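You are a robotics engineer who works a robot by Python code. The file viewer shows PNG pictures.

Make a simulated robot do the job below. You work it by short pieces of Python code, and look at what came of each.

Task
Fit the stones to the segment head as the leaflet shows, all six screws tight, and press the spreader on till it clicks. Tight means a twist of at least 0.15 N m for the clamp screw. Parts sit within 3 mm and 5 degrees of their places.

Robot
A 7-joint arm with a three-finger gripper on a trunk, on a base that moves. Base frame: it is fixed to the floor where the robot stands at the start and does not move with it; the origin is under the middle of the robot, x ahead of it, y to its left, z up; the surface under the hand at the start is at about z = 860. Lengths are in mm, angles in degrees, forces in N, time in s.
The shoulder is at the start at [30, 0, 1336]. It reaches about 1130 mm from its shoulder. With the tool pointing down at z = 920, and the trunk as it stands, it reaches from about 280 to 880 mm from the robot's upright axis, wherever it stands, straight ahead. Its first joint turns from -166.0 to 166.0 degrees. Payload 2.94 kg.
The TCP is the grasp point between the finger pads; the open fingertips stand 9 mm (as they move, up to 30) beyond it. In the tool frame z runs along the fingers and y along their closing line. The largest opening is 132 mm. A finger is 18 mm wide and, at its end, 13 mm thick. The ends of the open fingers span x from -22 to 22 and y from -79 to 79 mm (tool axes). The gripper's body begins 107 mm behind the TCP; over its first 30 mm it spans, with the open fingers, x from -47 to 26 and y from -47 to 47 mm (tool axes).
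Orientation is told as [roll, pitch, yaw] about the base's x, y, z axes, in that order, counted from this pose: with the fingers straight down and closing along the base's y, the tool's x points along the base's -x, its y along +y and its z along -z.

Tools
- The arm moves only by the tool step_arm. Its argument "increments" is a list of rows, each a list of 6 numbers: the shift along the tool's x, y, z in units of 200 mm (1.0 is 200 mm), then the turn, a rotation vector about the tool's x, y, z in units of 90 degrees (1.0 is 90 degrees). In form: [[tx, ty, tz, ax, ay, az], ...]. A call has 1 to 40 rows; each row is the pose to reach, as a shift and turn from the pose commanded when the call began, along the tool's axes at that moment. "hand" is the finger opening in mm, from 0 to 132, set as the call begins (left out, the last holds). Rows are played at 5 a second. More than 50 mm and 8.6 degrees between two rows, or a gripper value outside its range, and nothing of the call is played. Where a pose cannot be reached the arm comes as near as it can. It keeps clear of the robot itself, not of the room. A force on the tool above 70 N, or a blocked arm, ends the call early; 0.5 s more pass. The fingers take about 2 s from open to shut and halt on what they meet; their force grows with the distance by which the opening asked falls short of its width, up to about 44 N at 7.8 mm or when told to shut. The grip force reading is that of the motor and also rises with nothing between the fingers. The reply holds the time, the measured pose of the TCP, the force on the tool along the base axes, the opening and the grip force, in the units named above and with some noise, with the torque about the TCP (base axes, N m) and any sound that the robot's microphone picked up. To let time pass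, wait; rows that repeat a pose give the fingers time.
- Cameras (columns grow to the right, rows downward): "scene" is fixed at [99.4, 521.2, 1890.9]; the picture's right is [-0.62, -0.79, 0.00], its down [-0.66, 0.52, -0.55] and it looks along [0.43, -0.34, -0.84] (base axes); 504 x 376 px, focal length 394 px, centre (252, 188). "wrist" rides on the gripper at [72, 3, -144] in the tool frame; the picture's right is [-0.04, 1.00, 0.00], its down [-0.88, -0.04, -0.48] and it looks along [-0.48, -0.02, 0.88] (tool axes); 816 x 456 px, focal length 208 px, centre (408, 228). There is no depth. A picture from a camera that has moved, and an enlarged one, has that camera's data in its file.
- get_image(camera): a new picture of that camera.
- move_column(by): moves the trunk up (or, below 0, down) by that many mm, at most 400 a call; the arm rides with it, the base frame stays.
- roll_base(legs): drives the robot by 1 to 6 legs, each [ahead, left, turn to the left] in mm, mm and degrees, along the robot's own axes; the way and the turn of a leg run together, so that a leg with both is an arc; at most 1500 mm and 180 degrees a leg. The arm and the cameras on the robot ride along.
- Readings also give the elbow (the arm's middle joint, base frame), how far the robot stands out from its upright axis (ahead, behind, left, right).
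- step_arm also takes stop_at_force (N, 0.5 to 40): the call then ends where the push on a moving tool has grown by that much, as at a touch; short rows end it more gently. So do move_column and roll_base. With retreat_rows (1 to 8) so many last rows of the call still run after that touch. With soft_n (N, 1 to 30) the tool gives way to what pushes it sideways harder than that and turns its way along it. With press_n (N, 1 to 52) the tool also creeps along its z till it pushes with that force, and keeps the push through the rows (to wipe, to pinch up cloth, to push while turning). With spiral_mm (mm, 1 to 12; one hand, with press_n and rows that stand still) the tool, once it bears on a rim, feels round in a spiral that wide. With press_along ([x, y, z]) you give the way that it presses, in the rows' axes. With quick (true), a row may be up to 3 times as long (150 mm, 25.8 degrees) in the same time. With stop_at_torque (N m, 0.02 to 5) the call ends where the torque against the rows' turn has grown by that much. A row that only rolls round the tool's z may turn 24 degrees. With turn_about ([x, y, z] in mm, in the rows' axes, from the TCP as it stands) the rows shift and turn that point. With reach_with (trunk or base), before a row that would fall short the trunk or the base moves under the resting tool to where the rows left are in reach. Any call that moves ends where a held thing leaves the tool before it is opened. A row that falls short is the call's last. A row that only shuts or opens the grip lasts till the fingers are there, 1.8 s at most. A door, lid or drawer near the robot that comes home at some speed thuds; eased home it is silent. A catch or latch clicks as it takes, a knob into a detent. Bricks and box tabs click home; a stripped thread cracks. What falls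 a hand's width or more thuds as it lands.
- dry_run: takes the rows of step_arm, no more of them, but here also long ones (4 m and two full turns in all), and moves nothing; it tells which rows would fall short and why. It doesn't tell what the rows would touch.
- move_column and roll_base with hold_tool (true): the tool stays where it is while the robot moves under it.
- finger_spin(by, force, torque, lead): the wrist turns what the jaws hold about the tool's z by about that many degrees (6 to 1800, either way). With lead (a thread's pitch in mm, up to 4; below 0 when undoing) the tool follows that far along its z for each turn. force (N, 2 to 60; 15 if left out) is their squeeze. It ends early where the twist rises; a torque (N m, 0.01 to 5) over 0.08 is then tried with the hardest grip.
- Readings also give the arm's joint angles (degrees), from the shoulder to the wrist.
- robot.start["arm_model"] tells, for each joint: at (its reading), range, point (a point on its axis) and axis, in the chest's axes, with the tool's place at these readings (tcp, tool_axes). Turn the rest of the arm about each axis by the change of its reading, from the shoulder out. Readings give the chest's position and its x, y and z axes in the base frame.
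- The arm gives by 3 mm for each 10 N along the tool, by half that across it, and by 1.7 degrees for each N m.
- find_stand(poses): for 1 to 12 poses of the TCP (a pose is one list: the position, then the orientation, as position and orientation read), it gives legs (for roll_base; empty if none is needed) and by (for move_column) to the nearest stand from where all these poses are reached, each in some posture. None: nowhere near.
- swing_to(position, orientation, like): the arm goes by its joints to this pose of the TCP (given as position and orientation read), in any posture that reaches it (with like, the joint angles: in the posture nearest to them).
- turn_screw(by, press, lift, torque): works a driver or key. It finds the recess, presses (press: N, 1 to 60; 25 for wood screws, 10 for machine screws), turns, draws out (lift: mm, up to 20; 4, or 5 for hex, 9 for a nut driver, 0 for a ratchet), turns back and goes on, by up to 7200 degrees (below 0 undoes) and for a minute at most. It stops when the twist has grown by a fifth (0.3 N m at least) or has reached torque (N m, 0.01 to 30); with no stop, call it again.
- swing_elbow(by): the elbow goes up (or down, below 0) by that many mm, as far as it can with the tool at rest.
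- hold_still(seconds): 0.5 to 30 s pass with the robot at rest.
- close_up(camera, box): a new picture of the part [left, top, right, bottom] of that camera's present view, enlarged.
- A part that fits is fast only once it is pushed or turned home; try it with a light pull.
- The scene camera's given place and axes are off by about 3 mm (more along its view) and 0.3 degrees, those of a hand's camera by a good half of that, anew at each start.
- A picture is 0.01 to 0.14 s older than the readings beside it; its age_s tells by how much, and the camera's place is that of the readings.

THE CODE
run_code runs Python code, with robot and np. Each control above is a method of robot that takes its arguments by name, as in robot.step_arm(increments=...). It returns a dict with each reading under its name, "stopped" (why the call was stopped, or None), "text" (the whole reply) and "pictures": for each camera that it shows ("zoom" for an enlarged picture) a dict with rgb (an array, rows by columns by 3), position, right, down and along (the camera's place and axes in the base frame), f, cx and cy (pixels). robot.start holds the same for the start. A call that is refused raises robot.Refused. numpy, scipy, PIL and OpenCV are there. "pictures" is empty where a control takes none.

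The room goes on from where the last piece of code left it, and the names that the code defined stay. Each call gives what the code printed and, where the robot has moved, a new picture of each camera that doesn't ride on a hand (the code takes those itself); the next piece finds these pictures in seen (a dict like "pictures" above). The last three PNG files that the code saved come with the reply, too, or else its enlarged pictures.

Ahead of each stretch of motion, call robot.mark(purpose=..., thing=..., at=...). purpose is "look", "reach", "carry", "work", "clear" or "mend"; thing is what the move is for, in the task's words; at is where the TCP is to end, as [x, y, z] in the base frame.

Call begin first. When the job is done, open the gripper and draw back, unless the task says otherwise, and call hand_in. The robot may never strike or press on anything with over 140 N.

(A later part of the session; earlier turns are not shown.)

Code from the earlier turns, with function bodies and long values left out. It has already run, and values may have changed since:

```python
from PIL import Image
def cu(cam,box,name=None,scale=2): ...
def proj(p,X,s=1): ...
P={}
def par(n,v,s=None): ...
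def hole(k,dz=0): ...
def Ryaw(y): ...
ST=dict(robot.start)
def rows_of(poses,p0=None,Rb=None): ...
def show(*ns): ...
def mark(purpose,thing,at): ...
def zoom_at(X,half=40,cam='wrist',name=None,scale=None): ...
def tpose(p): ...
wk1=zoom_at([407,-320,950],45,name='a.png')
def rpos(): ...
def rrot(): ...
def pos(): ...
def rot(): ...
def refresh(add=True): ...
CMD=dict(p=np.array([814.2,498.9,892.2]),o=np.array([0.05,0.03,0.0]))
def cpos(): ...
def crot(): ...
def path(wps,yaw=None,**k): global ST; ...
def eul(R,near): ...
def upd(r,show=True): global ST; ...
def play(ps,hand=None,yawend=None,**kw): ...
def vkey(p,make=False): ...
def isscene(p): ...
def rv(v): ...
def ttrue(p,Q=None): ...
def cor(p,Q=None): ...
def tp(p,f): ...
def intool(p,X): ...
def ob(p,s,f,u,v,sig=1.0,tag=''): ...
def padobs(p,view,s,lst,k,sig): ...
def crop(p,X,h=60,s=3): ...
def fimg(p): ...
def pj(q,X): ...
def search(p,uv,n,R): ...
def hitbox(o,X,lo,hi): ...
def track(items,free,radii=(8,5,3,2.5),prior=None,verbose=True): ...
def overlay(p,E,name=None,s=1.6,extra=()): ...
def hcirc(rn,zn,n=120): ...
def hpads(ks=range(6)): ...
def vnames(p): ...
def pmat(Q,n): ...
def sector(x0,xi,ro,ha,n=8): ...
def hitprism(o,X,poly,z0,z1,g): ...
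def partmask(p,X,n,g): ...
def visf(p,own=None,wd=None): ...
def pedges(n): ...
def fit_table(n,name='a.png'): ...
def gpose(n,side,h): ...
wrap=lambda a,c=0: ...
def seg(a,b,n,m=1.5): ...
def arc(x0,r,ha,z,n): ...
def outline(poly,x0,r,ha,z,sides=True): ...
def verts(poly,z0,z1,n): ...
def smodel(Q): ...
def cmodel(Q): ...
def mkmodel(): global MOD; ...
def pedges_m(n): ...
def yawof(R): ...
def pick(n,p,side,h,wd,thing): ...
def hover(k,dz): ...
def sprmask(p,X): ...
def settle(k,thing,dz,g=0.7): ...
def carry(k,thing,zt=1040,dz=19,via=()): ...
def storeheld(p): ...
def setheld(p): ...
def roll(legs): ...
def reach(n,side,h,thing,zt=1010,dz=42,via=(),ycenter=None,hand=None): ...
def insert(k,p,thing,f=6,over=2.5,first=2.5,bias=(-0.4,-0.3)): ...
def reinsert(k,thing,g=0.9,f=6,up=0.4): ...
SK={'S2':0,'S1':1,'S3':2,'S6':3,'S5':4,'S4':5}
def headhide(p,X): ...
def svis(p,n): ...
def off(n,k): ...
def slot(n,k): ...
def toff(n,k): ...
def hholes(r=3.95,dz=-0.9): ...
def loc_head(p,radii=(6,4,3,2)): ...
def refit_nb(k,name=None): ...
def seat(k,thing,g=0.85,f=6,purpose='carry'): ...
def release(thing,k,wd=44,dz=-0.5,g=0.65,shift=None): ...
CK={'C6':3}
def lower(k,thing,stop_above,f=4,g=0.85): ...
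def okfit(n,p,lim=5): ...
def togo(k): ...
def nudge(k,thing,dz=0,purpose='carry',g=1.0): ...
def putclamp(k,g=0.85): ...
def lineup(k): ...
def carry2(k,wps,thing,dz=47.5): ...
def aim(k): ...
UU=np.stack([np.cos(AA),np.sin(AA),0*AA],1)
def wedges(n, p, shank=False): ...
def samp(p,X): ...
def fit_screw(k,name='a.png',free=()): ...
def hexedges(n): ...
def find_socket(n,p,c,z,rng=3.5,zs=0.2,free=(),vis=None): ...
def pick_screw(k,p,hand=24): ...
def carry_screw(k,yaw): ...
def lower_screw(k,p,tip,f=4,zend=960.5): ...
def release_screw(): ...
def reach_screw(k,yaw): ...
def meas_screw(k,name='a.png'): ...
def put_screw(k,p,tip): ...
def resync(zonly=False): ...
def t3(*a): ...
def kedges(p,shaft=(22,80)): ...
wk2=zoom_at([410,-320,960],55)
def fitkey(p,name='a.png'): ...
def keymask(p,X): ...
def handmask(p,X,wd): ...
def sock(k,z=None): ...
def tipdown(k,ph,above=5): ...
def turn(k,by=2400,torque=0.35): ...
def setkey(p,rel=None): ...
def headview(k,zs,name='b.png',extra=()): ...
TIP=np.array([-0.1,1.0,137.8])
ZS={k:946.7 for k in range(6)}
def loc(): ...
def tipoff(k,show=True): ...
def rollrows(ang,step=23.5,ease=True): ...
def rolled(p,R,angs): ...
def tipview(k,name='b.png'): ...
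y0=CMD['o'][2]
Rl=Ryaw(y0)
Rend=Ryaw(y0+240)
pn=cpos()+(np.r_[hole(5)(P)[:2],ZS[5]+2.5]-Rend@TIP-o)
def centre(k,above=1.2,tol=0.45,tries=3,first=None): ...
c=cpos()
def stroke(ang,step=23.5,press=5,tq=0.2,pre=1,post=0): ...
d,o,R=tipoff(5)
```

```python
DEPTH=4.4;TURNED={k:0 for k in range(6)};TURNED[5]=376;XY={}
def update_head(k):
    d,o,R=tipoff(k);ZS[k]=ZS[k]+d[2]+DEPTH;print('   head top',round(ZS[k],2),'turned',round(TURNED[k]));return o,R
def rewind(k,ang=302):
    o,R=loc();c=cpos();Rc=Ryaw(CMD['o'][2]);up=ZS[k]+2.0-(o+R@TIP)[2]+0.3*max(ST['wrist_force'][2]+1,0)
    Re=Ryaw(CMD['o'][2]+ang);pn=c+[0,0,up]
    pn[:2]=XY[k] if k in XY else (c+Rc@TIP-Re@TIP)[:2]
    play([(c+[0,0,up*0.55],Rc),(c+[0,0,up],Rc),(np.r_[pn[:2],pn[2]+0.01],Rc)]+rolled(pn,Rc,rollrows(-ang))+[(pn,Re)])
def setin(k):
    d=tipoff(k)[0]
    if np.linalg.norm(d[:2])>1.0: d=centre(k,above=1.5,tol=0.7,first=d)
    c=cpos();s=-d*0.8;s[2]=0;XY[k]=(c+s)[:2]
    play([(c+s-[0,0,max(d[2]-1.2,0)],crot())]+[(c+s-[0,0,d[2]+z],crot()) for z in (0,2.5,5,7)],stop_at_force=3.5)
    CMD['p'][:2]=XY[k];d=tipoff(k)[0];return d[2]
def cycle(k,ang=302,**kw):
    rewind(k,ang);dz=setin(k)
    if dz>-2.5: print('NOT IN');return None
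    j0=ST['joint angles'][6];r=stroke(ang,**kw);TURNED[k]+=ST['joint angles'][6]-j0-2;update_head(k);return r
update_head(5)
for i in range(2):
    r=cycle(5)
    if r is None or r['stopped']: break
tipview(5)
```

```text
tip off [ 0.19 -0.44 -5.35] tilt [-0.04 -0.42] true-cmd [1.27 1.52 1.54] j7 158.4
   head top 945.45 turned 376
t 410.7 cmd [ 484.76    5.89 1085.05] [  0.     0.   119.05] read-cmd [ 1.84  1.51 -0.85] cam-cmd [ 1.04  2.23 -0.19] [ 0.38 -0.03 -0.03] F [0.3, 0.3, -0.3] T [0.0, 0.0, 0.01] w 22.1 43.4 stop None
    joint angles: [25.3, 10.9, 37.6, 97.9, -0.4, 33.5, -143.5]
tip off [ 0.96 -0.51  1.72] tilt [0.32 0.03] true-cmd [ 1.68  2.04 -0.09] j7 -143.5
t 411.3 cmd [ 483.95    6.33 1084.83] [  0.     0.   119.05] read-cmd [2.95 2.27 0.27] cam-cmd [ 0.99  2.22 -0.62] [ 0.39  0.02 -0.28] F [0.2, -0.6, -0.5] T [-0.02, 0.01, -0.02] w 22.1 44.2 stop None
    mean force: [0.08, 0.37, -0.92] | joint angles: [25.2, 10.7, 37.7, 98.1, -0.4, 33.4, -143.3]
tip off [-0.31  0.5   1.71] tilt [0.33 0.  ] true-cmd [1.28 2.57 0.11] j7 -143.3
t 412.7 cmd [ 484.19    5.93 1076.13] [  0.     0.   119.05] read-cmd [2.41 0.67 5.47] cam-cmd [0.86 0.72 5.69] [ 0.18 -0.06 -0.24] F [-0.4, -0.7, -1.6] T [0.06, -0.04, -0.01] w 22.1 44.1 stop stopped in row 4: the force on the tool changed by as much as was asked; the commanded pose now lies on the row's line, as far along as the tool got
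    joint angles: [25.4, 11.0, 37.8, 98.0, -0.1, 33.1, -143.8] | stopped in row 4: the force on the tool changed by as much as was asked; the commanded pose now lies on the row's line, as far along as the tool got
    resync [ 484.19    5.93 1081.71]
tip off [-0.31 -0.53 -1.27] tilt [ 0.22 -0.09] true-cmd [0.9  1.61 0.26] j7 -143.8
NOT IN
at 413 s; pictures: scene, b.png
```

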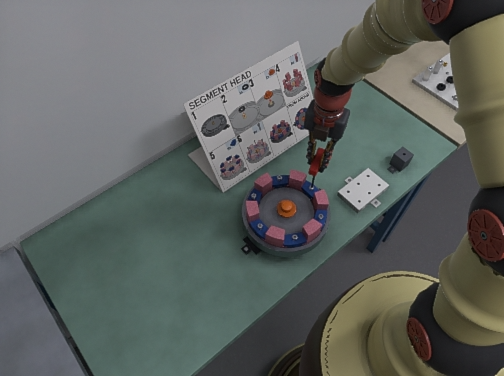

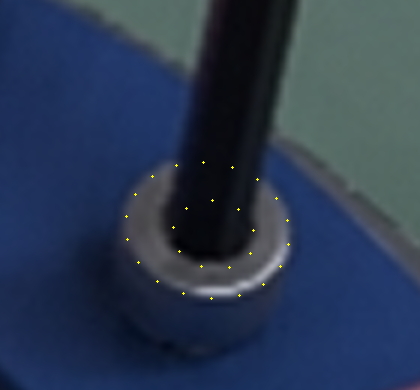

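```python
def stroke(angs,press=6,tq=0.2,pre=1,post=0):
    c=cpos();R=crot();y0=CMD['o'][2];j0=ST['joint angles'][6];ps=[(c,R)]*pre+rolled(c,R,angs);ps+=[ps[-1]]*post
    r=robot.step_arm(increments=rows_of(ps,c,R),press_n=press,stop_at_torque=tq)
    CMD['o']=eul(ps[-1][1],y0-angs[-1])
    upd(r)
    if r['stopped']: y=y0-(r['joint angles'][6]-j0);CMD['o'][2]=(eul(rot(),y)[2]+eul(rrot(),y)[2])/2
    CMD['p'][2]=(pos()[2]+rpos()[2])/2-0.3*(r['wrist_force'][2]+1)
    return r
def angs(total,step=23.5,slow=(4,8,13,20,30)):
    a=[s for s in slow if s<total];a0=a[-1] if a else 0;n=int(np.ceil((total-a0)/step+0.5));w=np.ones(n);w[-1]=0.5 if n>1 else 1
    return np.r_[a,a0+np.cumsum(w)/w.sum()*(total-a0)]
r=stroke(angs(303));d,o,R=tipoff(5);tipview(5)
```

```text
t 417.6 cmd [ 484.19    5.93 1081.71] [   0.      0.   -183.95] read-cmd [ 1.41  1.67 -4.81] cam-cmd [-0.19  0.23 -2.93] [ 0.02 -0.43 -0.06] F [-2.1, -0.1, 6.0] T [0.02, 0.24, 0.05] w 22.1 43.9 stop None
    joint angles: [25.3, 11.6, 38.2, 97.3, -0.3, 33.2, 159.3]
tip off [ 0.21 -0.57 -5.27] tilt [ 0.01 -0.41] true-cmd [1.1  2.06 2.23] j7 159.3
at 418 s; pictures: scene, b.png
```

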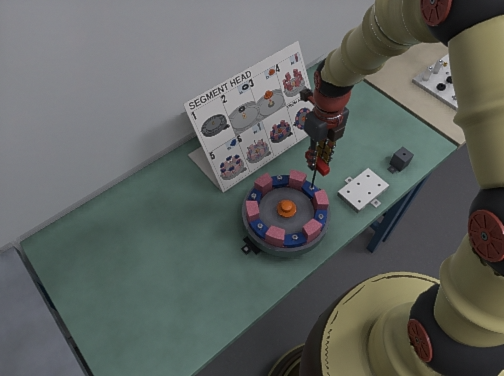

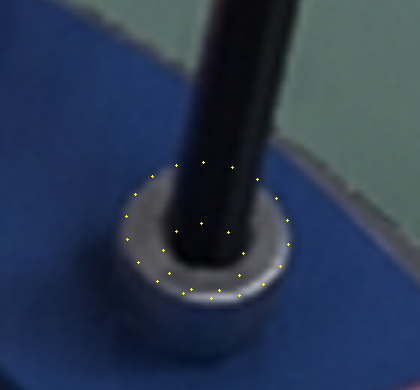

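```python
TURNED[5]+=280;update_head(5)
def rewind(k,ang=304):
    o,R=loc();c=cpos();Rc=Ryaw(CMD['o'][2]);up=ZS[k]+1.8-(o+R@TIP)[2]+0.3*max(ST['wrist_force'][2]+1,0)
    Re=Ryaw(CMD['o'][2]+ang);pn=c+[0,0,up]
    pn[:2]=XY[k] if k in XY else (c+Rc@TIP-Re@TIP)[:2]
    play([(c+[0,0,up*0.55],Rc),(c+[0,0,up],Rc),(np.r_[pn[:2],pn[2]+0.01],Rc)]+rolled(pn,Rc,rollrows(-ang))+[(pn,Re)])
def ready(k,tol=0.75):
    d=tipoff(k)[0]
    if np.linalg.norm(d[:2])>tol or d[2]>4:
        s=-d*0.75;s[2]=1.0-d[2];play([(cpos()+s,crot())]*2);d=tipoff(k)[0]
        if np.linalg.norm(d[:2])>1.1: s=-d*0.6;s[2]=0;play([(cpos()+s,crot())]*2);d=tipoff(k)[0]
    XY[k]=cpos()[:2]-0.5*d[:2];return d
def dostroke(k,a,**kw):
    j0=ST['joint angles'][6];r=stroke(a,**kw);TURNED[k]+=ST['joint angles'][6]-j0-4;z0=ZS[k]
    d,o,R=tipoff(k)
    if d[2]<-3.6: ZS[k]+=d[2]+DEPTH;print('   head top',round(ZS[k],2),'sank',round(z0-ZS[k],2),'turned',round(TURNED[k]))
    else: print('   NOT IN');r=dict(r,stopped='not in')
    return r
XY[5]=XY[5]+[0.15,0.25]
rewind(5);ready(5);r=dostroke(5,angs(304),pre=2);tipview(5)
```

```text
tip off [ 0.22 -0.57 -5.3 ] tilt [-0.   -0.42] true-cmd [1.11 2.04 2.21] j7 159.3
   head top 944.55 turned 656
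t 421.4 cmd [ 484.34    6.18 1084.01] [  0.     0.   120.05] read-cmd [ 3.66  1.42 -0.51] cam-cmd [ 2.26  2.37 -0.26] [ 0.4   0.12 -0.52] F [-0.5, -0.5, -0.8] T [0.02, -0.02, 0.0] w 22.1 43.9 stop None
    joint angles: [25.1, 11.0, 37.5, 98.2, -0.6, 33.2, -143.9]
tip off [0.8  0.56 1.49] tilt [0.39 0.12] true-cmd [ 1.97  3.12 -0.19] j7 -143.9
t 422.2 cmd [ 483.74    5.75 1083.53] [  0.     0.   120.05] read-cmd [ 2.66  1.15 -2.03] cam-cmd [ 1.59  2.79 -0.86] [ 0.36 -0.04 -0.02] F [0.0, -0.2, -0.8] T [-0.01, 0.0, 0.0] w 22.1 43.8 stop None
    joint angles: [25.2, 11.1, 37.5, 98.2, -0.6, 33.2, -144.5]
tip off [-0.18  0.06  0.58] tilt [0.39 0.01] true-cmd [ 1.71  2.84 -0.61] j7 -144.5
t 427.1 cmd [ 483.74    5.75 1083.53] [   0.      0.   -183.95] read-cmd [ 3.76  0.35 -7.73] cam-cmd [ 2.5   1.54 -6.72] [ 0.08 -0.69  0.05] F [-1.7, 0.4, 3.5] T [0.01, 0.2, 0.02] w 22.1 43.7 stop None
    joint angles: [25.2, 11.8, 38.1, 97.3, -0.5, 33.4, 159.4]
tip off [ 0.23 -0.65 -5.43] tilt [ 0.07 -0.77] true-cmd [2.44 2.26 1.95] j7 159.4
   head top 943.52 sank 1.03 turned 956
at 427 s; pictures: scene, b.png
```

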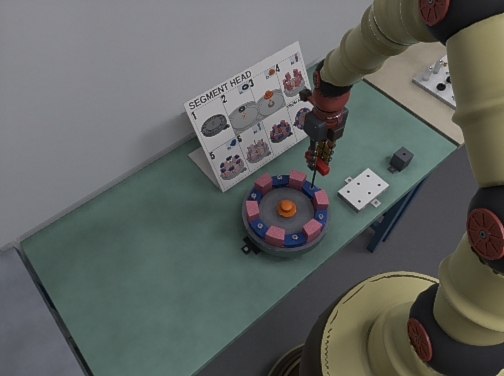

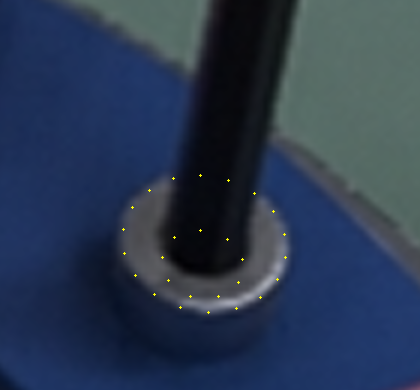

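```python
XY[5]=cpos()[:2]
rewind(5);ready(5);r=dostroke(5,np.arange(1,38)*4.3,pre=2,tq=0.15)
if not r['stopped']: r=dostroke(5,np.arange(1,37)*4.0,pre=0,tq=0.15)
tipview(5)
```

```text
t 430.9 cmd [ 483.74    5.75 1082.51] [  0.     0.   120.05] read-cmd [ 3.56  2.45 -1.21] cam-cmd [1.51 2.38 0.56] [ 0.46  0.1  -0.23] F [0.2, -0.1, -0.7] T [-0.01, 0.03, 0.02] w 22.1 44.0 stop None
    joint angles: [25.1, 11.2, 37.4, 98.2, -0.6, 33.1, -144.1]
tip off [ 0.41 -0.04  1.45] tilt [0.4  0.14] true-cmd [2.16 3.   0.24] j7 -144.1
t 439.1 cmd [ 483.74    5.75 1082.51] [  0.     0.   -39.05] read-cmd [ 1.36  0.35 -6.01] cam-cmd [ 0.98  0.1  -6.  ] [-0.22  0.57 -0.45] F [-1.9, 1.3, 3.7] T [0.14, 0.22, 0.0] w 22.1 43.8 stop None
    joint angles: [25.4, 12.0, 37.7, 97.6, -0.1, 33.1, 14.5]
tip off [ 0.17  0.55 -5.01] tilt [-0.24  0.51] true-cmd [0.95 1.37 1.22] j7 14.5
   head top 942.91 sank 0.61 turned 1110
t 446.8 cmd [ 483.74    5.75 1075.09] [   0.      0.   -183.05] read-cmd [3.16 0.05 0.91] cam-cmd [ 1.2  -0.39  0.57] [-0.23 -0.65 -0.38] F [-0.6, -0.4, 5.3] T [0.08, 0.19, 0.0] w 22.1 43.4 stop None
    joint angles: [25.5, 12.1, 37.8, 97.3, 0.0, 33.2, 158.2]
tip off [ 0.18 -0.87 -5.  ] tilt [-0.25 -0.55] true-cmd [1.8  1.3  1.76] j7 158.2
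   head top 942.31 sank 0.6 turned 1250
at 447 s; pictures: scene, b.png
```

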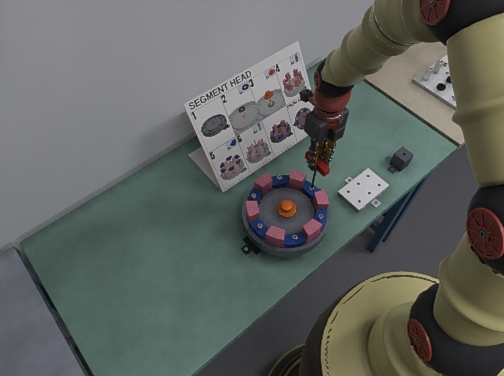

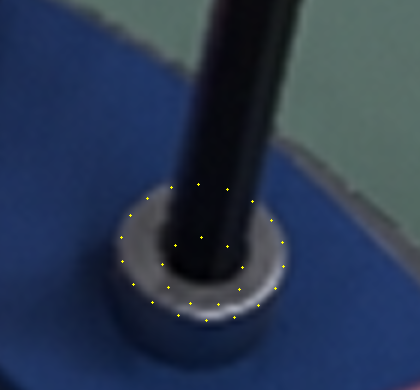

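```python
rewind(5);ready(5);r=dostroke(5,np.arange(1,38)*4.0,pre=2,tq=0.15)
if not r['stopped']: r=dostroke(5,np.arange(1,39)*4.0,pre=0,tq=0.15)
tipview(5)
```

```text
t 450.5 cmd [ 483.54    5.78 1082.03] [  0.     0.   120.95] read-cmd [2.36 2.32 0.47] cam-cmd [ 1.21  2.2  -0.94] [ 0.36  0.25 -0.05] F [0.8, 0.4, -0.6] T [-0.02, 0.02, -0.01] w 22.1 43.7 stop None
    joint angles: [25.2, 11.2, 37.3, 98.6, -0.7, 32.7, -145.1]
tip off [-0.07 -0.3   2.06] tilt [0.31 0.21] true-cmd [1.6  2.8  0.13] j7 -145.1
t 456.6 cmd [ 483.54    5.78 1082.03] [  0.     0.   -27.05] read-cmd [ 3.26  1.72 -8.53] cam-cmd [ 1.03  0.18 -6.5 ] [ 0.57  0.28 88.88] F [-0.2, 0.4, -1.1] T [-0.02, 0.06, 0.02] w 22.1 43.8 stop stopped in row 18: the torque grew by the amount asked; the commanded pose is now the measured one
    joint angles: [25.4, 12.1, 37.4, 97.9, -0.3, 33.0, -86.7] | stopped in row 18: the torque grew by the amount asked; the commanded pose is now the measured one
tip off [-0.92  0.1  -4.1 ] tilt [0.54 0.27] true-cmd [1.75 1.33 1.44] j7 -86.7
   head top 942.61 sank -0.3 turned 1305
at 457 s; pictures: scene, b.png
```

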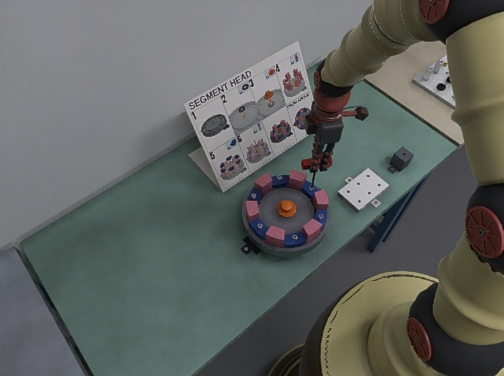

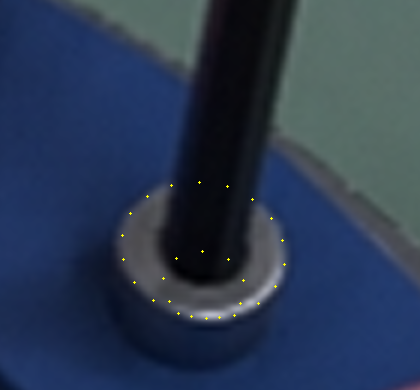

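```python
def fullsync():
    y=CMD['o'][2];o,R=loc();CMD['p']=(o+pos()+rpos())/3;CMD['o']=(eul(R,y)+eul(rot(),y)+eul(rrot(),y))/3
def snug(k,target=0.28,stepdeg=3.0,maxn=8):
    mark('work','clamp screw',cpos());hist=[]
    for i in range(maxn):
        c=cpos();R=crot();y0=CMD['o'][2];ps=rolled(c,R,np.r_[np.linspace(0,stepdeg,4)[1:],stepdeg,stepdeg])
        r=robot.step_arm(increments=rows_of(ps,c,R),press_n=5);CMD['o']=eul(ps[-1][1],y0-stepdeg);upd(r,False)
        T=r['torque'][2];hist.append((r['joint angles'][6],T,r['wrist_force'][2]));print('   j7',r['joint angles'][6],'T',r['torque'],'F',r['wrist_force'],r['stopped'],[l for l in r['text'].split('\n') if 'heard' in l])
        CMD['p'][2]=(pos()[2]+rpos()[2])/2-0.3*(r['wrist_force'][2]+1)
        if T>=target or r['stopped']: break
        stepdeg=3.0 if T<0.1 else 2.0
    return hist
fullsync();h=snug(5)
```

```text
j7 -84.0 T [-0.02, 0.1, 0.17] F [-1.5, 0.1, 3.4] None []
   j7 -81.9 T [0.02, 0.05, 0.16] F [-2.6, 0.6, 4.7] None []
   j7 -79.8 T [0.02, 0.1, 0.15] F [-1.3, 0.1, 2.0] None []
   j7 -78.3 T [0.02, 0.11, 0.14] F [-1.1, 0.9, 4.2] None []
   j7 -76.3 T [0.06, 0.05, 0.23] F [-1.9, 0.3, 4.9] None []
   j7 -74.0 T [0.01, 0.04, 0.18] F [-2.2, -0.3, 4.4] None []
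   j7 -72.1 T [0.09, 0.03, 0.18] F [-1.3, 1.0, 4.6] None []
   j7 -69.9 T [0.05, 0.06, 0.21] F [-2.7, 0.0, 5.0] None []
at 466 s; pictures: scene, 817_zoom.png
```

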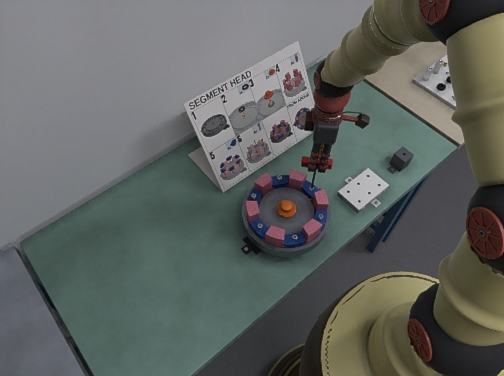

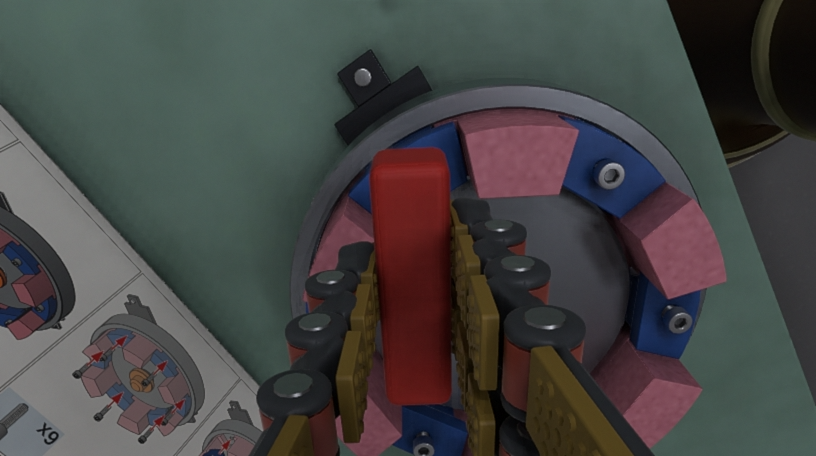

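```python
def more(k,deg,step=5.5):
    mark('work','clamp screw',cpos());c=cpos();R=crot();y0=CMD['o'][2];n=int(np.ceil(deg/step));ps=rolled(c,R,np.r_[np.linspace(0,deg,n+1)[1:],deg])
    r=robot.step_arm(increments=rows_of(ps,c,R),press_n=5);CMD['o']=eul(ps[-1][1],y0-deg);upd(r)
    CMD['p'][2]=(pos()[2]+rpos()[2])/2-0.3*(r['wrist_force'][2]+1);return r['torque'][2]
TQ={};TQ[5]=more(5,22);d,o,R=tipoff(5);tipview(5)
```

```text
t 467.6 cmd [ 485.55    6.85 1072.67] [ 0.29  0.55 22.78] read-cmd [-1.35  1.25  3.33] cam-cmd [-0.7   0.38  2.01] [-0.29 -0.2   0.58] F [-2.2, -0.9, 2.3] T [0.04, 0.05, 0.34] w 22.1 43.8 stop None
    joint angles: [25.3, 11.9, 37.7, 98.0, -0.4, 32.5, -48.0]
tip off [-0.62  0.51 -4.87] tilt [0.05 0.22] true-cmd [-1.41  0.43  1.19] j7 -48.0
at 468 s; pictures: scene, b.png
```

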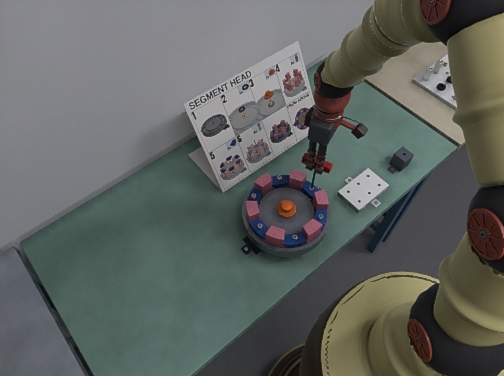

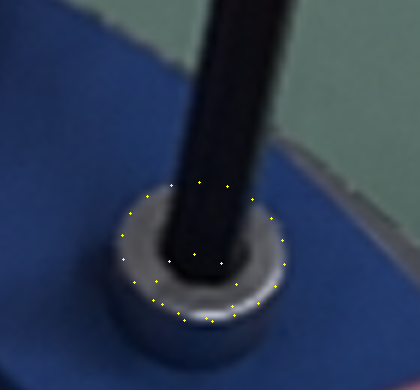

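```python
def goto_screw(k,j7=-148):
    o,R=loc();bias=o-cpos();bias[2]-=0.3*max(ST['wrist_force'][2]+1,0);c=cpos();b=ST['robot x, y, heading'];h=hole(k)(P)
    az=np.degrees(np.arctan2(h[1]-b[1],h[0]-b[0]));y=az-j7-b[2]
    y0=CMD['o'][2]=wrap(CMD['o'][2],np.degrees(np.arctan2(c[1]-b[1],c[0]-b[0]))-ST['joint angles'][6])
    g=np.r_[h[:2],ZS[k]+2.5]-Ryaw(y)@TIP-bias*[0.6,0.6,0.6];mark('carry','key',g)
    R1=crot()@rv([0,0,np.radians(-2)]);ps=[(c+[0,0,1.5],R1),(c+[0,0,7],R1),(c+[0,0,16],R1)];keep=dict(CMD);CMD['p']=ps[-1][0];CMD['o']=eul(R1,y0)
    ps+=path([[c[0],c[1],1118],[g[0],g[1],1118],g],y,rnd=14,turn=(0.03,0.92),ease=2,wmax=8.2);CMD.update(keep)
    play(ps+[ps[-1]]*2)
CMD['o'][:2]=[0.15,0.3]
goto_screw(0);ready(0);mark('work','clamp screw',cpos()-[0,0,10]);r=dostroke(0,angs(308,slow=(6,14,24,34,44,54,64,80)),pre=2);tipview(0)
```

```text
t 472.0 cmd [ 567.91   59.29 1086.88] [  0.     0.   131.84] read-cmd [-0.61  0.41 -0.98] cam-cmd [-1.74  0.78 -0.71] [0.15 0.03 0.18] F [0.8, -0.5, -0.3] T [-0.02, 0.01, 0.04] w 22.1 43.7 stop None
    mean force: [0.45, -0.06, -1.04] | joint angles: [17.0, 17.6, 34.3, 90.2, -0.1, 37.6, -148.5]
tip off [-0.42  0.58  2.4 ] tilt [0.18 0.06] true-cmd [-1.05  1.25  0.01] j7 -148.5
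t 477.1 cmd [ 567.91   59.29 1086.88] [   0.      0.   -176.16] read-cmd [-0.51  0.81 -8.68] cam-cmd [-1.79 -1.42 -7.52] [0.27 0.27 0.17] F [-0.1, -1.1, 5.3] T [-0.08, 0.0, -0.03] w 22.1 43.7 stop None
    joint angles: [17.1, 17.9, 35.0, 89.9, -0.1, 36.7, 159.3]
tip off [ 0.15 -0.76 -4.46] tilt [0.27 0.21] true-cmd [-2.02  0.53  3.15] j7 159.3
   head top 946.64 sank 0.06 turned 304
at 477 s; pictures: scene, b.png
```

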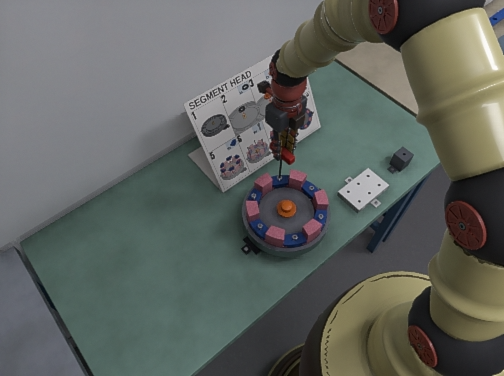

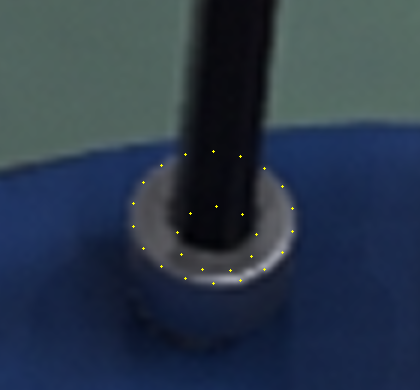

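```python
QUIET=True
_upd=upd
def upd(r,show=True):
    _upd(r,show and not QUIET)
    h=[l for l in r['text'].split('\n') if 'heard' in l]
    if QUIET and (h or r['stopped']): print('   !',h,r['stopped'],r['wrist_force'],r['torque'])
    return r
_tipoff=tipoff
def tipoff(k,show=True):
    d,o,R=_tipoff(k,False)
    if show: print('t',ST['clock'],'tip off',d,'j7',ST['joint angles'][6],'F',ST['wrist_force'],'Tz',ST['torque'][2])
    return d,o,R
def drive(k,maxn=6):
    idle=0
    for i in range(maxn):
        mark('work','clamp screw',cpos());rewind(k);d=ready(k)
        if np.linalg.norm(d[:2])>1.4: print('OFF');return False
        z0=ZS[k];near=ZS[k]<943.3;tot=min(304,163-ST['joint angles'][6])
        r=dostroke(k,angs(tot,step=16 if near else 23.5,slow=(4,9,16,26)),pre=2,tq=0.2)
        if r['stopped']=='not in': return False
        if r['stopped']:
            if ZS[k]>943.2: print('EARLY STOP');return False
            fullsync()
            for deg in (14,10,10,10):
                if ST['joint angles'][6]+deg>168: print('LIMIT');return False
                TQ[k]=more(k,deg);print('   held twist',TQ[k],'j7',ST['joint angles'][6])
                if TQ[k]>=0.26: return True
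            return False
        idle+=z0-ZS[k]<0.35
        if idle>1: print('NOT SINKING');return False
    return False
XY.pop(0,None);print(drive(0));tipview(0)
```

```text
t 481.1 tip off [0.15 0.73 1.04] j7 -144.3 F [0.0, 0.6, -0.8] Tz -0.01
t 485.9 tip off [ 0.17 -0.81 -5.51] j7 158.9 F [-0.6, 0.7, 4.5] Tz -0.01
   head top 945.53 sank 1.11 turned 603
t 489.7 tip off [-0.05 -0.69  1.61] j7 -144.7 F [0.1, 0.1, -1.3] Tz -0.02
t 494.5 tip off [ 0.14 -0.87 -5.38] j7 158.8 F [0.1, 0.8, 5.1] Tz 0.06
   head top 944.55 sank 0.98 turned 902
t 498.2 tip off [-0.16  0.7   1.72] j7 -144.4 F [0.6, 0.7, -1.1] Tz 0.0
t 503.1 tip off [ 0.18 -0.78 -5.63] j7 159.7 F [-1.2, -0.2, 4.6] Tz -0.03
   head top 943.32 sank 1.23 turned 1203
t 507.0 tip off [ 0.66 -0.6   0.94] j7 -144.6 F [-0.4, 0.4, -0.2] Tz -0.02
t 507.5 tip off [-0.25 -0.58  1.16] j7 -144.5 F [0.4, 0.9, -0.6] Tz -0.01
   ! [] stopped in row 18: the torque grew by the amount asked; the commanded pose is now the measured one [0.7, -0.4, -1.3] [0.05, -0.05, -0.01]
t 512.3 tip off [ 0.59 -0.61 -5.07] j7 126.5 F [0.7, -0.4, -1.3] Tz -0.01
   head top 942.65 sank 0.67 turned 1470
   held twist 0.25 j7 140.2
   held twist 0.35 j7 149.9
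True
at 514 s; pictures: scene, b.png
```

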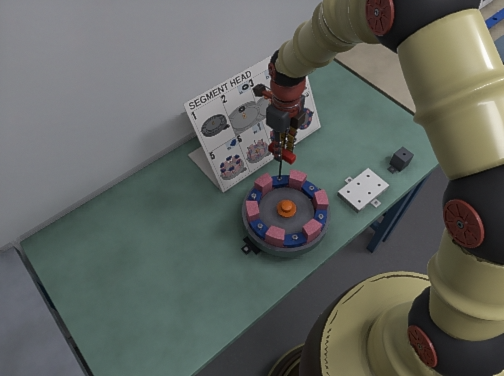

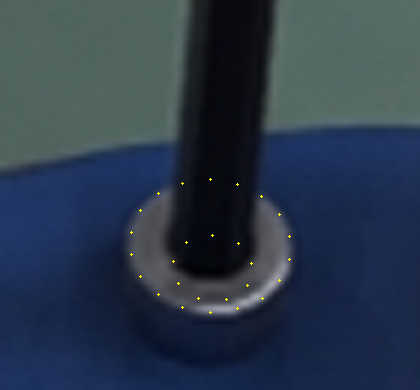

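```python
def goto_screw(k,j7=-148):
    o,R=loc();bias=o-cpos();bias[2]-=0.3*max(ST['wrist_force'][2]+1,0);c=cpos();b=ST['robot x, y, heading'];h=hole(k)(P)
    az=np.degrees(np.arctan2(h[1]-b[1],h[0]-b[0]));y=az-j7-b[2]
    y0=CMD['o'][2]=wrap(CMD['o'][2],np.degrees(np.arctan2(c[1]-b[1],c[0]-b[0]))-ST['joint angles'][6])
    g=np.r_[h[:2],ZS[k]+2.5]-Ryaw(y)@TIP-bias*[0.6,0.6,0.3];mark('carry','key',g)
    R1=crot()@rv([0,0,np.radians(-2)]);ps=[(c+[0,0,1.5],R1),(c+[0,0,7],R1),(c+[0,0,16],R1)];keep=dict(CMD);CMD['p']=ps[-1][0];CMD['o']=eul(R1,y0)
    big=abs(y-y0)>170
    ps+=path([[c[0],c[1],1120],[g[0],g[1],1120],g],y,rnd=14,turn=(0.03,0.92),ease=2,wmax=16 if big else 8.2,vmax=30);CMD.update(keep)
    play(ps+[ps[-1]]*2,**(dict(quick=True) if big else {}))
def do_screw(k):
    goto_screw(k);d=ready(k)
    if np.linalg.norm(d[:2])>1.4: print('OFF');return False
    mark('work','clamp screw',cpos()-[0,0,10]);r=dostroke(k,angs(min(312,162-ST['joint angles'][6]),slow=(6,14,24,34,44,54,64,80)),pre=2)
    if r['stopped']: return False
    XY.pop(k,None);return drive(k)
print(do_screw(1));tipview(1)
```

```text
t 520.7 tip off [-0.12  0.24  1.94] j7 -148.0 F [0.6, -0.1, -0.6] Tz -0.02
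t 525.8 tip off [ 0.01 -0.71 -5.13] j7 162.2 F [-1.9, -0.3, 3.7] Tz 0.0
   head top 945.97 sank 0.73 turned 306
t 529.6 tip off [-0.16 -0.49  0.89] j7 -141.7 F [-0.3, 0.7, -1.3] Tz 0.0
t 534.7 tip off [ 0.04 -0.68 -5.61] j7 161.7 F [-0.6, 0.6, 3.1] Tz 0.03
   head top 944.76 sank 1.21 turned 606
t 538.6 tip off [-0.32  0.01  0.77] j7 -142.1 F [-0.2, -0.4, -0.6] Tz 0.0
t 543.5 tip off [ 0.05 -0.68 -5.25] j7 162.2 F [-2.6, -0.6, 7.3] Tz 0.0
   head top 943.91 sank 0.85 turned 906
t 547.3 tip off [0.36 0.21 1.41] j7 -142.4 F [-0.5, -0.2, -1.2] Tz -0.03
t 552.3 tip off [-0.04 -0.69 -5.4 ] j7 162.9 F [-1.4, -2.1, 5.2] Tz 0.06
   head top 942.91 sank 1.0 turned 1207
t 556.1 tip off [0.1  0.83 2.42] j7 -141.4 F [0.4, 0.1, -1.0] Tz 0.01
t 556.5 tip off [-0.19 -0.4  -0.04] j7 -141.4 F [0.9, -0.2, -1.2] Tz 0.03
   ! [] stopped in row 23: the torque grew by the amount asked; the commanded pose is now the measured one [0.1, 0.0, -0.4] [-0.02, 0.02, 0.0]
t 561.8 tip off [ 0.48 -0.58 -4.94] j7 139.5 F [0.1, 0.0, -0.4] Tz 0.0
   head top 942.37 sank 0.54 turned 1484
   held twist 0.26 j7 152.5
True
at 563 s; pictures: scene, b.png
```

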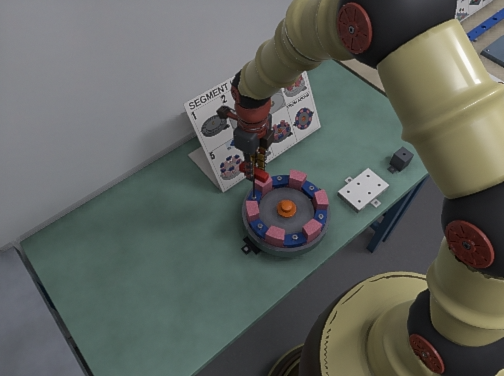

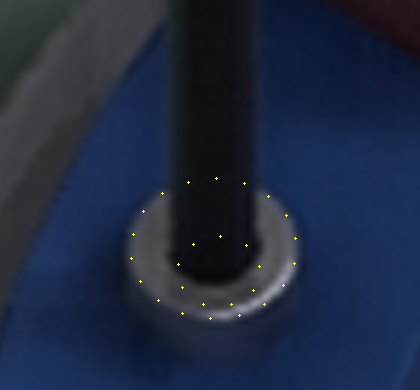

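```python
print(do_screw(2));tipview(2)
```

```text
t 568.2 tip off [-0.62  0.7   3.34] j7 -148.2 F [-0.9, 0.1, -1.3] Tz -0.04
t 568.8 tip off [-0.41  0.85  0.73] j7 -148.6 F [0.6, 0.6, 2.3] Tz 0.02
t 573.9 tip off [ 0.15 -0.72 -4.88] j7 162.9 F [-0.4, 0.9, 6.3] Tz 0.01
   head top 946.22 sank 0.48 turned 308
t 577.8 tip off [0.21 0.24 1.77] j7 -141.4 F [0.3, 0.6, -0.7] Tz -0.03
t 582.9 tip off [ 0.14 -0.64 -4.8 ] j7 163.9 F [-0.6, -2.4, 4.9] Tz -0.03
   head top 945.82 sank 0.4 turned 609
t 586.7 tip off [0.04 0.04 2.02] j7 -142.2 F [0.2, -0.2, -0.9] Tz 0.03
t 591.6 tip off [ 0.19 -0.76 -5.81] j7 163.2 F [-1.0, -1.2, 7.1] Tz 0.02
   head top 944.42 sank 1.41 turned 910
t 595.8 tip off [-0.12 -0.19  1.69] j7 -142.1 F [-0.5, -0.3, -1.0] Tz -0.03
t 600.6 tip off [ 0.18 -0.71 -5.52] j7 162.3 F [-0.5, 0.2, 4.4] Tz -0.01
   head top 943.29 sank 1.12 turned 1211
t 604.3 tip off [-0.2   0.28  1.02] j7 -142.1 F [0.0, 0.1, 0.1] Tz 0.0
t 609.5 tip off [ 0.16 -0.71 -5.25] j7 162.9 F [-0.7, -0.8, 4.2] Tz 0.01
   head top 942.44 sank 0.85 turned 1512
t 613.3 tip off [ 0.55 -0.61  0.43] j7 -141.2 F [-0.9, -0.6, -1.0] Tz -0.01
t 614.0 tip off [-0.19  0.02  2.01] j7 -142.1 F [0.5, 0.0, -1.2] Tz 0.03
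   ! [] stopped in row 10: the torque grew by the amount asked; the commanded pose is now the measured one [-0.8, -1.2, 0.2] [-0.07, 0.12, 0.04]
t 616.6 tip off [-0.79  0.14 -3.68] j7 -66.3 F [-0.8, -1.2, 0.2] Tz 0.04
   head top 943.15 sank -0.72 turned 1583
   held twist 0.29 j7 -53.0
True
at 618 s; pictures: scene, b.png
```

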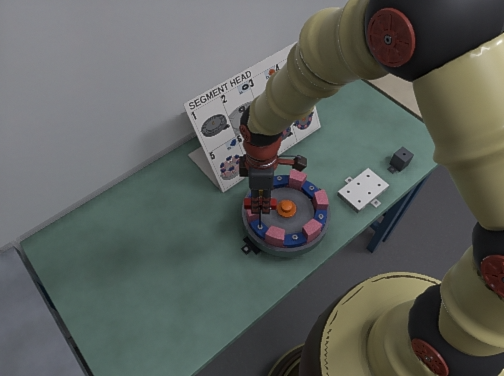

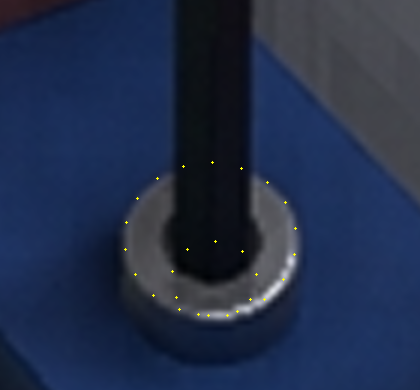

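```python
h=hole(3)(P);ps=[(np.r_[h[:2],1118],crot())]+[(np.r_[h[:2],1078],Ryaw(y)) for y in (80,135,60,0,-60,-120,-170)]
tx=robot.dry_run(increments=rows_of(ps,cpos(),crot()))['text'];print(tx)
if tx.startswith('every'): print(do_screw(3));tipview(3)
```

```text
would fall short: row 8 (row 8: joint 4, 7 at its end (1 is at the shoulder); short by 2.0 mm and 21.0 degrees; another posture of the arm reaches the last pose; with reach_with the robot looks for a place from which the rows are in reach)
at 618 s; pictures: scene
```

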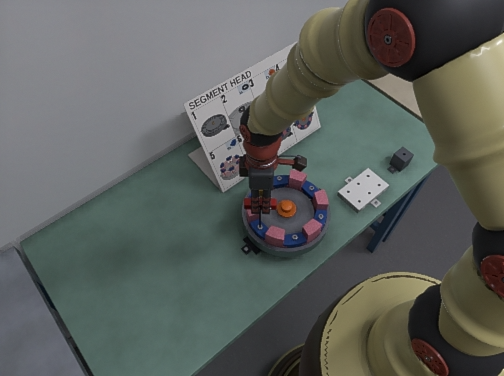

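```python
ps=[(np.r_[h[:2],1118],crot())]+[(np.r_[h[:2],1078],Ryaw(y)) for y in [70,90,110,135]+list(np.arange(115,-172,-20.3))]
tx=robot.dry_run(increments=rows_of(ps,cpos(),crot()))['text'];print(tx)
ps=[(np.r_[h[:2],1118],crot())]+[(np.r_[h[:2],1078],Ryaw(y)) for y in np.linspace(50,-172,12)]
rw=rows_of(ps,cpos(),crot())
for r_,y in zip(rw[1:],np.linspace(50,-172,12)): r_[3:]=[0,0,(CMD['o'][2]-y)/90]
print(CMD['o'],robot.dry_run(increments=rw)['text'])
```

```text
would fall short: row 19, 20 (row 19: joint 4, 7 at its end (1 is at the shoulder); short by 2.0 mm and 40.0 degrees; another posture of the arm reaches the last pose; with reach_with the robot looks for a place from which the rows are in reach)
[ 0.43  0.43 49.91] every row is in reach
at 618 s; pictures: scene
```

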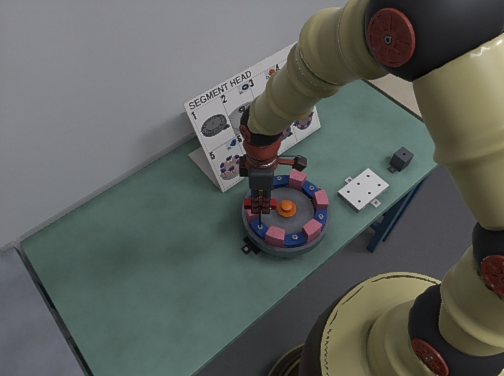

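```python
print(do_screw(3));tipview(3)
```

```text
t 621.8 tip off [-0.29  0.82  2.21] j7 -148.2 F [-0.5, -0.1, 0.1] Tz 0.01
t 622.3 tip off [0.25 0.64 1.46] j7 -148.3 F [1.4, -1.2, -0.8] Tz 0.03
t 627.4 tip off [ 0.05 -1.   -5.22] j7 162.8 F [-1.7, -1.3, 7.2] Tz 0.0
   head top 945.88 sank 0.82 turned 307
t 631.4 tip off [0.78 0.4  2.74] j7 -142.1 F [-0.3, -0.7, 0.1] Tz -0.03
t 631.9 tip off [ 0.29 -0.17  0.75] j7 -142.3 F [1.1, -0.1, -1.0] Tz 0.01
t 636.8 tip off [ 0.04 -0.99 -5.25] j7 162.9 F [-1.3, -1.7, 4.3] Tz -0.04
   head top 945.03 sank 0.85 turned 608
t 640.9 tip off [-0.19 -0.09  1.44] j7 -142.8 F [-0.3, 0.0, -1.1] Tz 0.02
t 645.8 tip off [-0.01 -1.04 -5.67] j7 161.4 F [0.4, 0.1, 3.9] Tz 0.01
   head top 943.75 sank 1.27 turned 909
t 650.0 tip off [-0.55 -0.07  1.14] j7 -143.0 F [0.9, -0.1, -0.6] Tz 0.0
t 654.9 tip off [ 0.07 -0.89 -5.26] j7 160.9 F [-1.8, 0.0, 6.9] Tz 0.04
   head top 942.89 sank 0.86 turned 1208
t 658.7 tip off [0.88 0.13 1.6 ] j7 -142.6 F [-0.1, -0.9, 0.8] Tz 0.0
t 659.1 tip off [-0.13 -0.47  0.99] j7 -142.7 F [0.1, 0.6, -0.6] Tz -0.02
   ! [] stopped in row 23: the torque grew by the amount asked; the commanded pose is now the measured one [-0.6, 0.0, -1.3] [0.02, 0.02, -0.01]
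t 664.4 tip off [ 0.56 -0.51 -5.28] j7 140.8 F [-0.6, 0.0, -1.3] Tz -0.01
   head top 942.01 sank 0.88 turned 1488
   held twist 0.25 j7 154.7
   held twist 0.31 j7 164.5
True
at 666 s; pictures: scene, b.png
```

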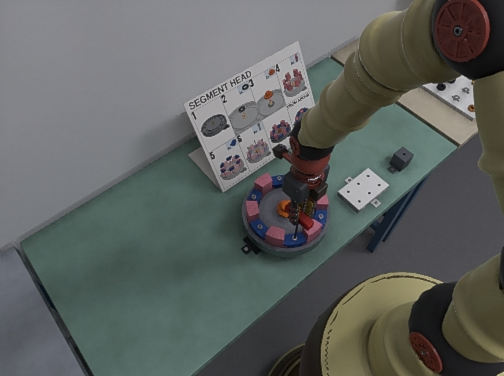

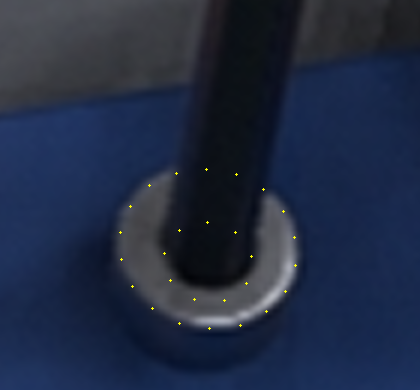

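```python
print(do_screw(4));tipview(4)
```

```text
t 672.1 tip off [0.14 0.06 1.34] j7 -149.0 F [0.8, -0.8, -0.5] Tz -0.01
t 677.1 tip off [ 0.03 -0.75 -5.39] j7 162.8 F [-1.1, -0.5, 4.0] Tz 0.02
   head top 945.71 sank 0.99 turned 308
t 681.7 tip off [-0.03  0.26  0.69] j7 -141.7 F [0.5, 0.6, -0.4] Tz 0.0
t 686.6 tip off [ 0.06 -0.73 -5.4 ] j7 161.8 F [-1.8, 0.0, 4.3] Tz 0.0
   head top 944.72 sank 1.0 turned 607
t 691.0 tip off [ 0.2  -0.1   2.01] j7 -141.6 F [-0.6, -0.2, -0.8] Tz 0.02
t 695.9 tip off [ 1.74 -0.71 -0.48] j7 161.6 F [-0.5, -0.8, 3.0] Tz 0.02
   NOT IN
False
at 696 s; pictures: scene, b.png
```

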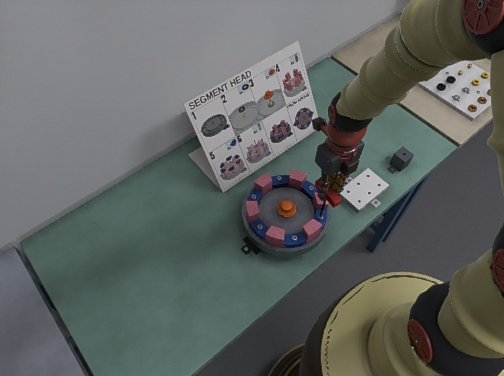

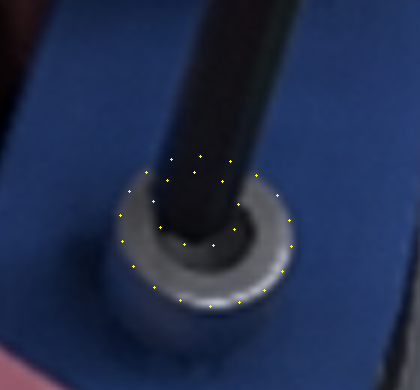

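```python
TURNED[4]-=300;mark('mend','clamp screw',cpos())
print(drive(4));tipview(4)
```

```text
t 700.0 tip off [0.15 0.65 1.89] j7 -142.7 F [-0.1, -0.5, -1.2] Tz 0.02
t 704.9 tip off [ 0.01 -0.7  -4.05] j7 162.0 F [-0.6, 0.1, 1.9] Tz 0.01
   head top 945.07 sank -0.35 turned 907
t 708.9 tip off [0.16 0.85 2.8 ] j7 -142.3 F [-0.4, -0.3, -0.9] Tz 0.0
t 709.4 tip off [-0.18  0.14  0.13] j7 -142.4 F [0.5, 0.2, -1.6] Tz 0.02
t 714.2 tip off [ 0.03 -0.7  -7.56] j7 162.5 F [-1.7, -0.8, 3.9] Tz 0.03
   head top 941.91 sank 3.16 turned 1208
t 718.3 tip off [-0.05 -0.05  2.19] j7 -141.9 F [-0.6, 0.2, -0.9] Tz -0.01
   ! [] stopped in row 10: the torque grew by the amount asked; the commanded pose is now the measured one [-1.5, 0.5, 0.3] [0.04, 0.12, 0.03]
t 721.1 tip off [-0.69  0.29 -4.06] j7 -61.3 F [-1.5, 0.5, 0.3] Tz 0.03
   head top 942.24 sank -0.34 turned 1285
   held twist 0.27 j7 -48.3
True
at 722 s; pictures: scene, b.png
```

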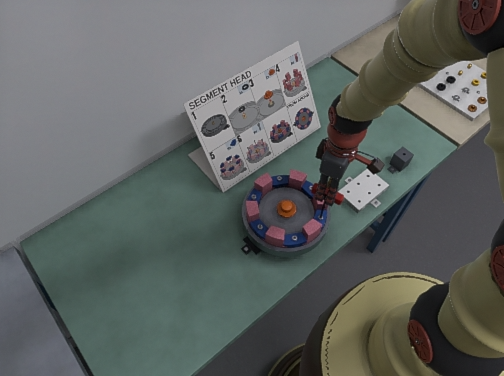

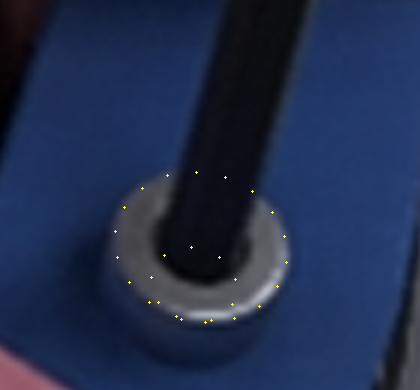

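```python
QUIET=False;print(TQ)
for n,v in dict(Bx=410.0,By=-318.6,Bz=915.3,Ba=92.0,m_bw=21.8).items(): par(n,v,1.5)
def bedges(Q):
    w=Q['m_bw'];c=[(-w,-w),(w,-w),(w,w),(-w,w)];H_=Q['Bz']-P['zt'];e=[]
    for i in range(4): e+=[seg([*c[i],0],[*c[(i+1)%4],0],14),seg([*c[i],-H_],[*c[i],0],10)]
    t,R=pmat(Q,'B');return np.vstack([a[0] for a in e])@R.T+t,np.vstack([a[1] for a in e])@R.T
def bvis(p):
    def f(X):
        t,R=pmat(P,'B');w=P['m_bw']-0.3;m=hitbox(R.T@(cor(p)['position']-t),(X-t)@R,[-w,-w,-60],[w,w,-0.3])
        return ~(m|(False if isscene(p) or p is wk2 or p is wk1 else handmask(p,X,25)))
    return f
zb_=zoom_at([410,-318,900],31,'scene')
E=track([(p,bedges,bvis(p)) for p in (zb_,wk2,wk1)],['Bx','By','Bz','Ba','m_bw'],radii=(5,3,2));show('Bx','By','Bz','Ba','m_bw')
HB=np.array([P['Bx'],P['By'],P['Bz']]);overlay(zb_,E,'b.png',1.8,[HB+UU*4.5])
o,R=loc();bias=o-cpos();bias[2]-=0.3*max(ST['wrist_force'][2]+1,0);c=cpos();y0=CMD['o'][2]=wrap(CMD['o'][2],26)
g=HB+[0,0,6]-Ryaw(-88)@TIP-0.5*bias;mark('carry','key',g)
R1=crot()@rv([0,0,np.radians(-2)]);ps=[(c+[0,0,1.5],R1),(c+[0,0,7],R1),(c+[0,0,16],R1)];keep=dict(CMD);CMD['p']=ps[-1][0];CMD['o']=eul(R1,y0)
ps+=path([[c[0],c[1],1122],[g[0],g[1],1110],g],-88,rnd=20,turn=(0.03,0.9),ease=2);CMD.update(keep)
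play(ps+[ps[-1]]*2)
def locB(name='a.png'):
    p=zoom_at(HB-[0,0,15],45);E=track([(p,bedges,bvis(p))],vnames(p),radii=(10,6,4,2.5));o,R=ttrue(p);print('tip-hole',o+R@TIP-HB,eul(R,-88))
    q=zoom_at(HB+[0,0,5],31,'scene');u,v=proj(cor(q),HB+[0,0,5]).astype(int)
    im=overlay(q,[],None,6,[HB+UU[::2]*4.5,o+R@TIP+UU[::4]*3.2])[(v-38)*6:(v+38)*6,(u-35)*6:(u+35)*6]
    Image.fromarray(np.hstack([overlay(p,E,None,1),im])).save(name);return o,R
o,R=locB()
```

```text
{5: 0.34, 0: 0.35, 1: 0.26, 2: 0.29, 3: 0.31, 4: 0.27}
track n 234 of 247 inl 199 med 0.21
{'Bx': (410.2, 0.03), 'By': (-318.61, 0.08), 'Bz': (914.95, 0.07), 'Ba': (91.9, 0.11), 'm_bw': (21.98, 0.03)}
t 727.2 cmd [ 409.92 -318.6  1058.76] [  0.   0. -88.] read-cmd [-0.02  0.1   1.94] cam-cmd [-1.79 -1.64  1.24] [ 0.32 -0.44 -0.08] F [0.1, -0.2, -0.7] T [-0.01, -0.01, -0.03] w 22.1 43.4 stop None
    mean force: [-0.06, -0.63, -1.37] | joint angles: [55.2, 32.3, 28.4, 75.7, 0.2, 42.8, 33.0]
track n 37 of 37 inl 24 med 0.25
tip-hole [-0.2  -0.33  6.66] [  0.32  -0.3  -88.08]
at 727 s; pictures: scene, b.png, a.png
```

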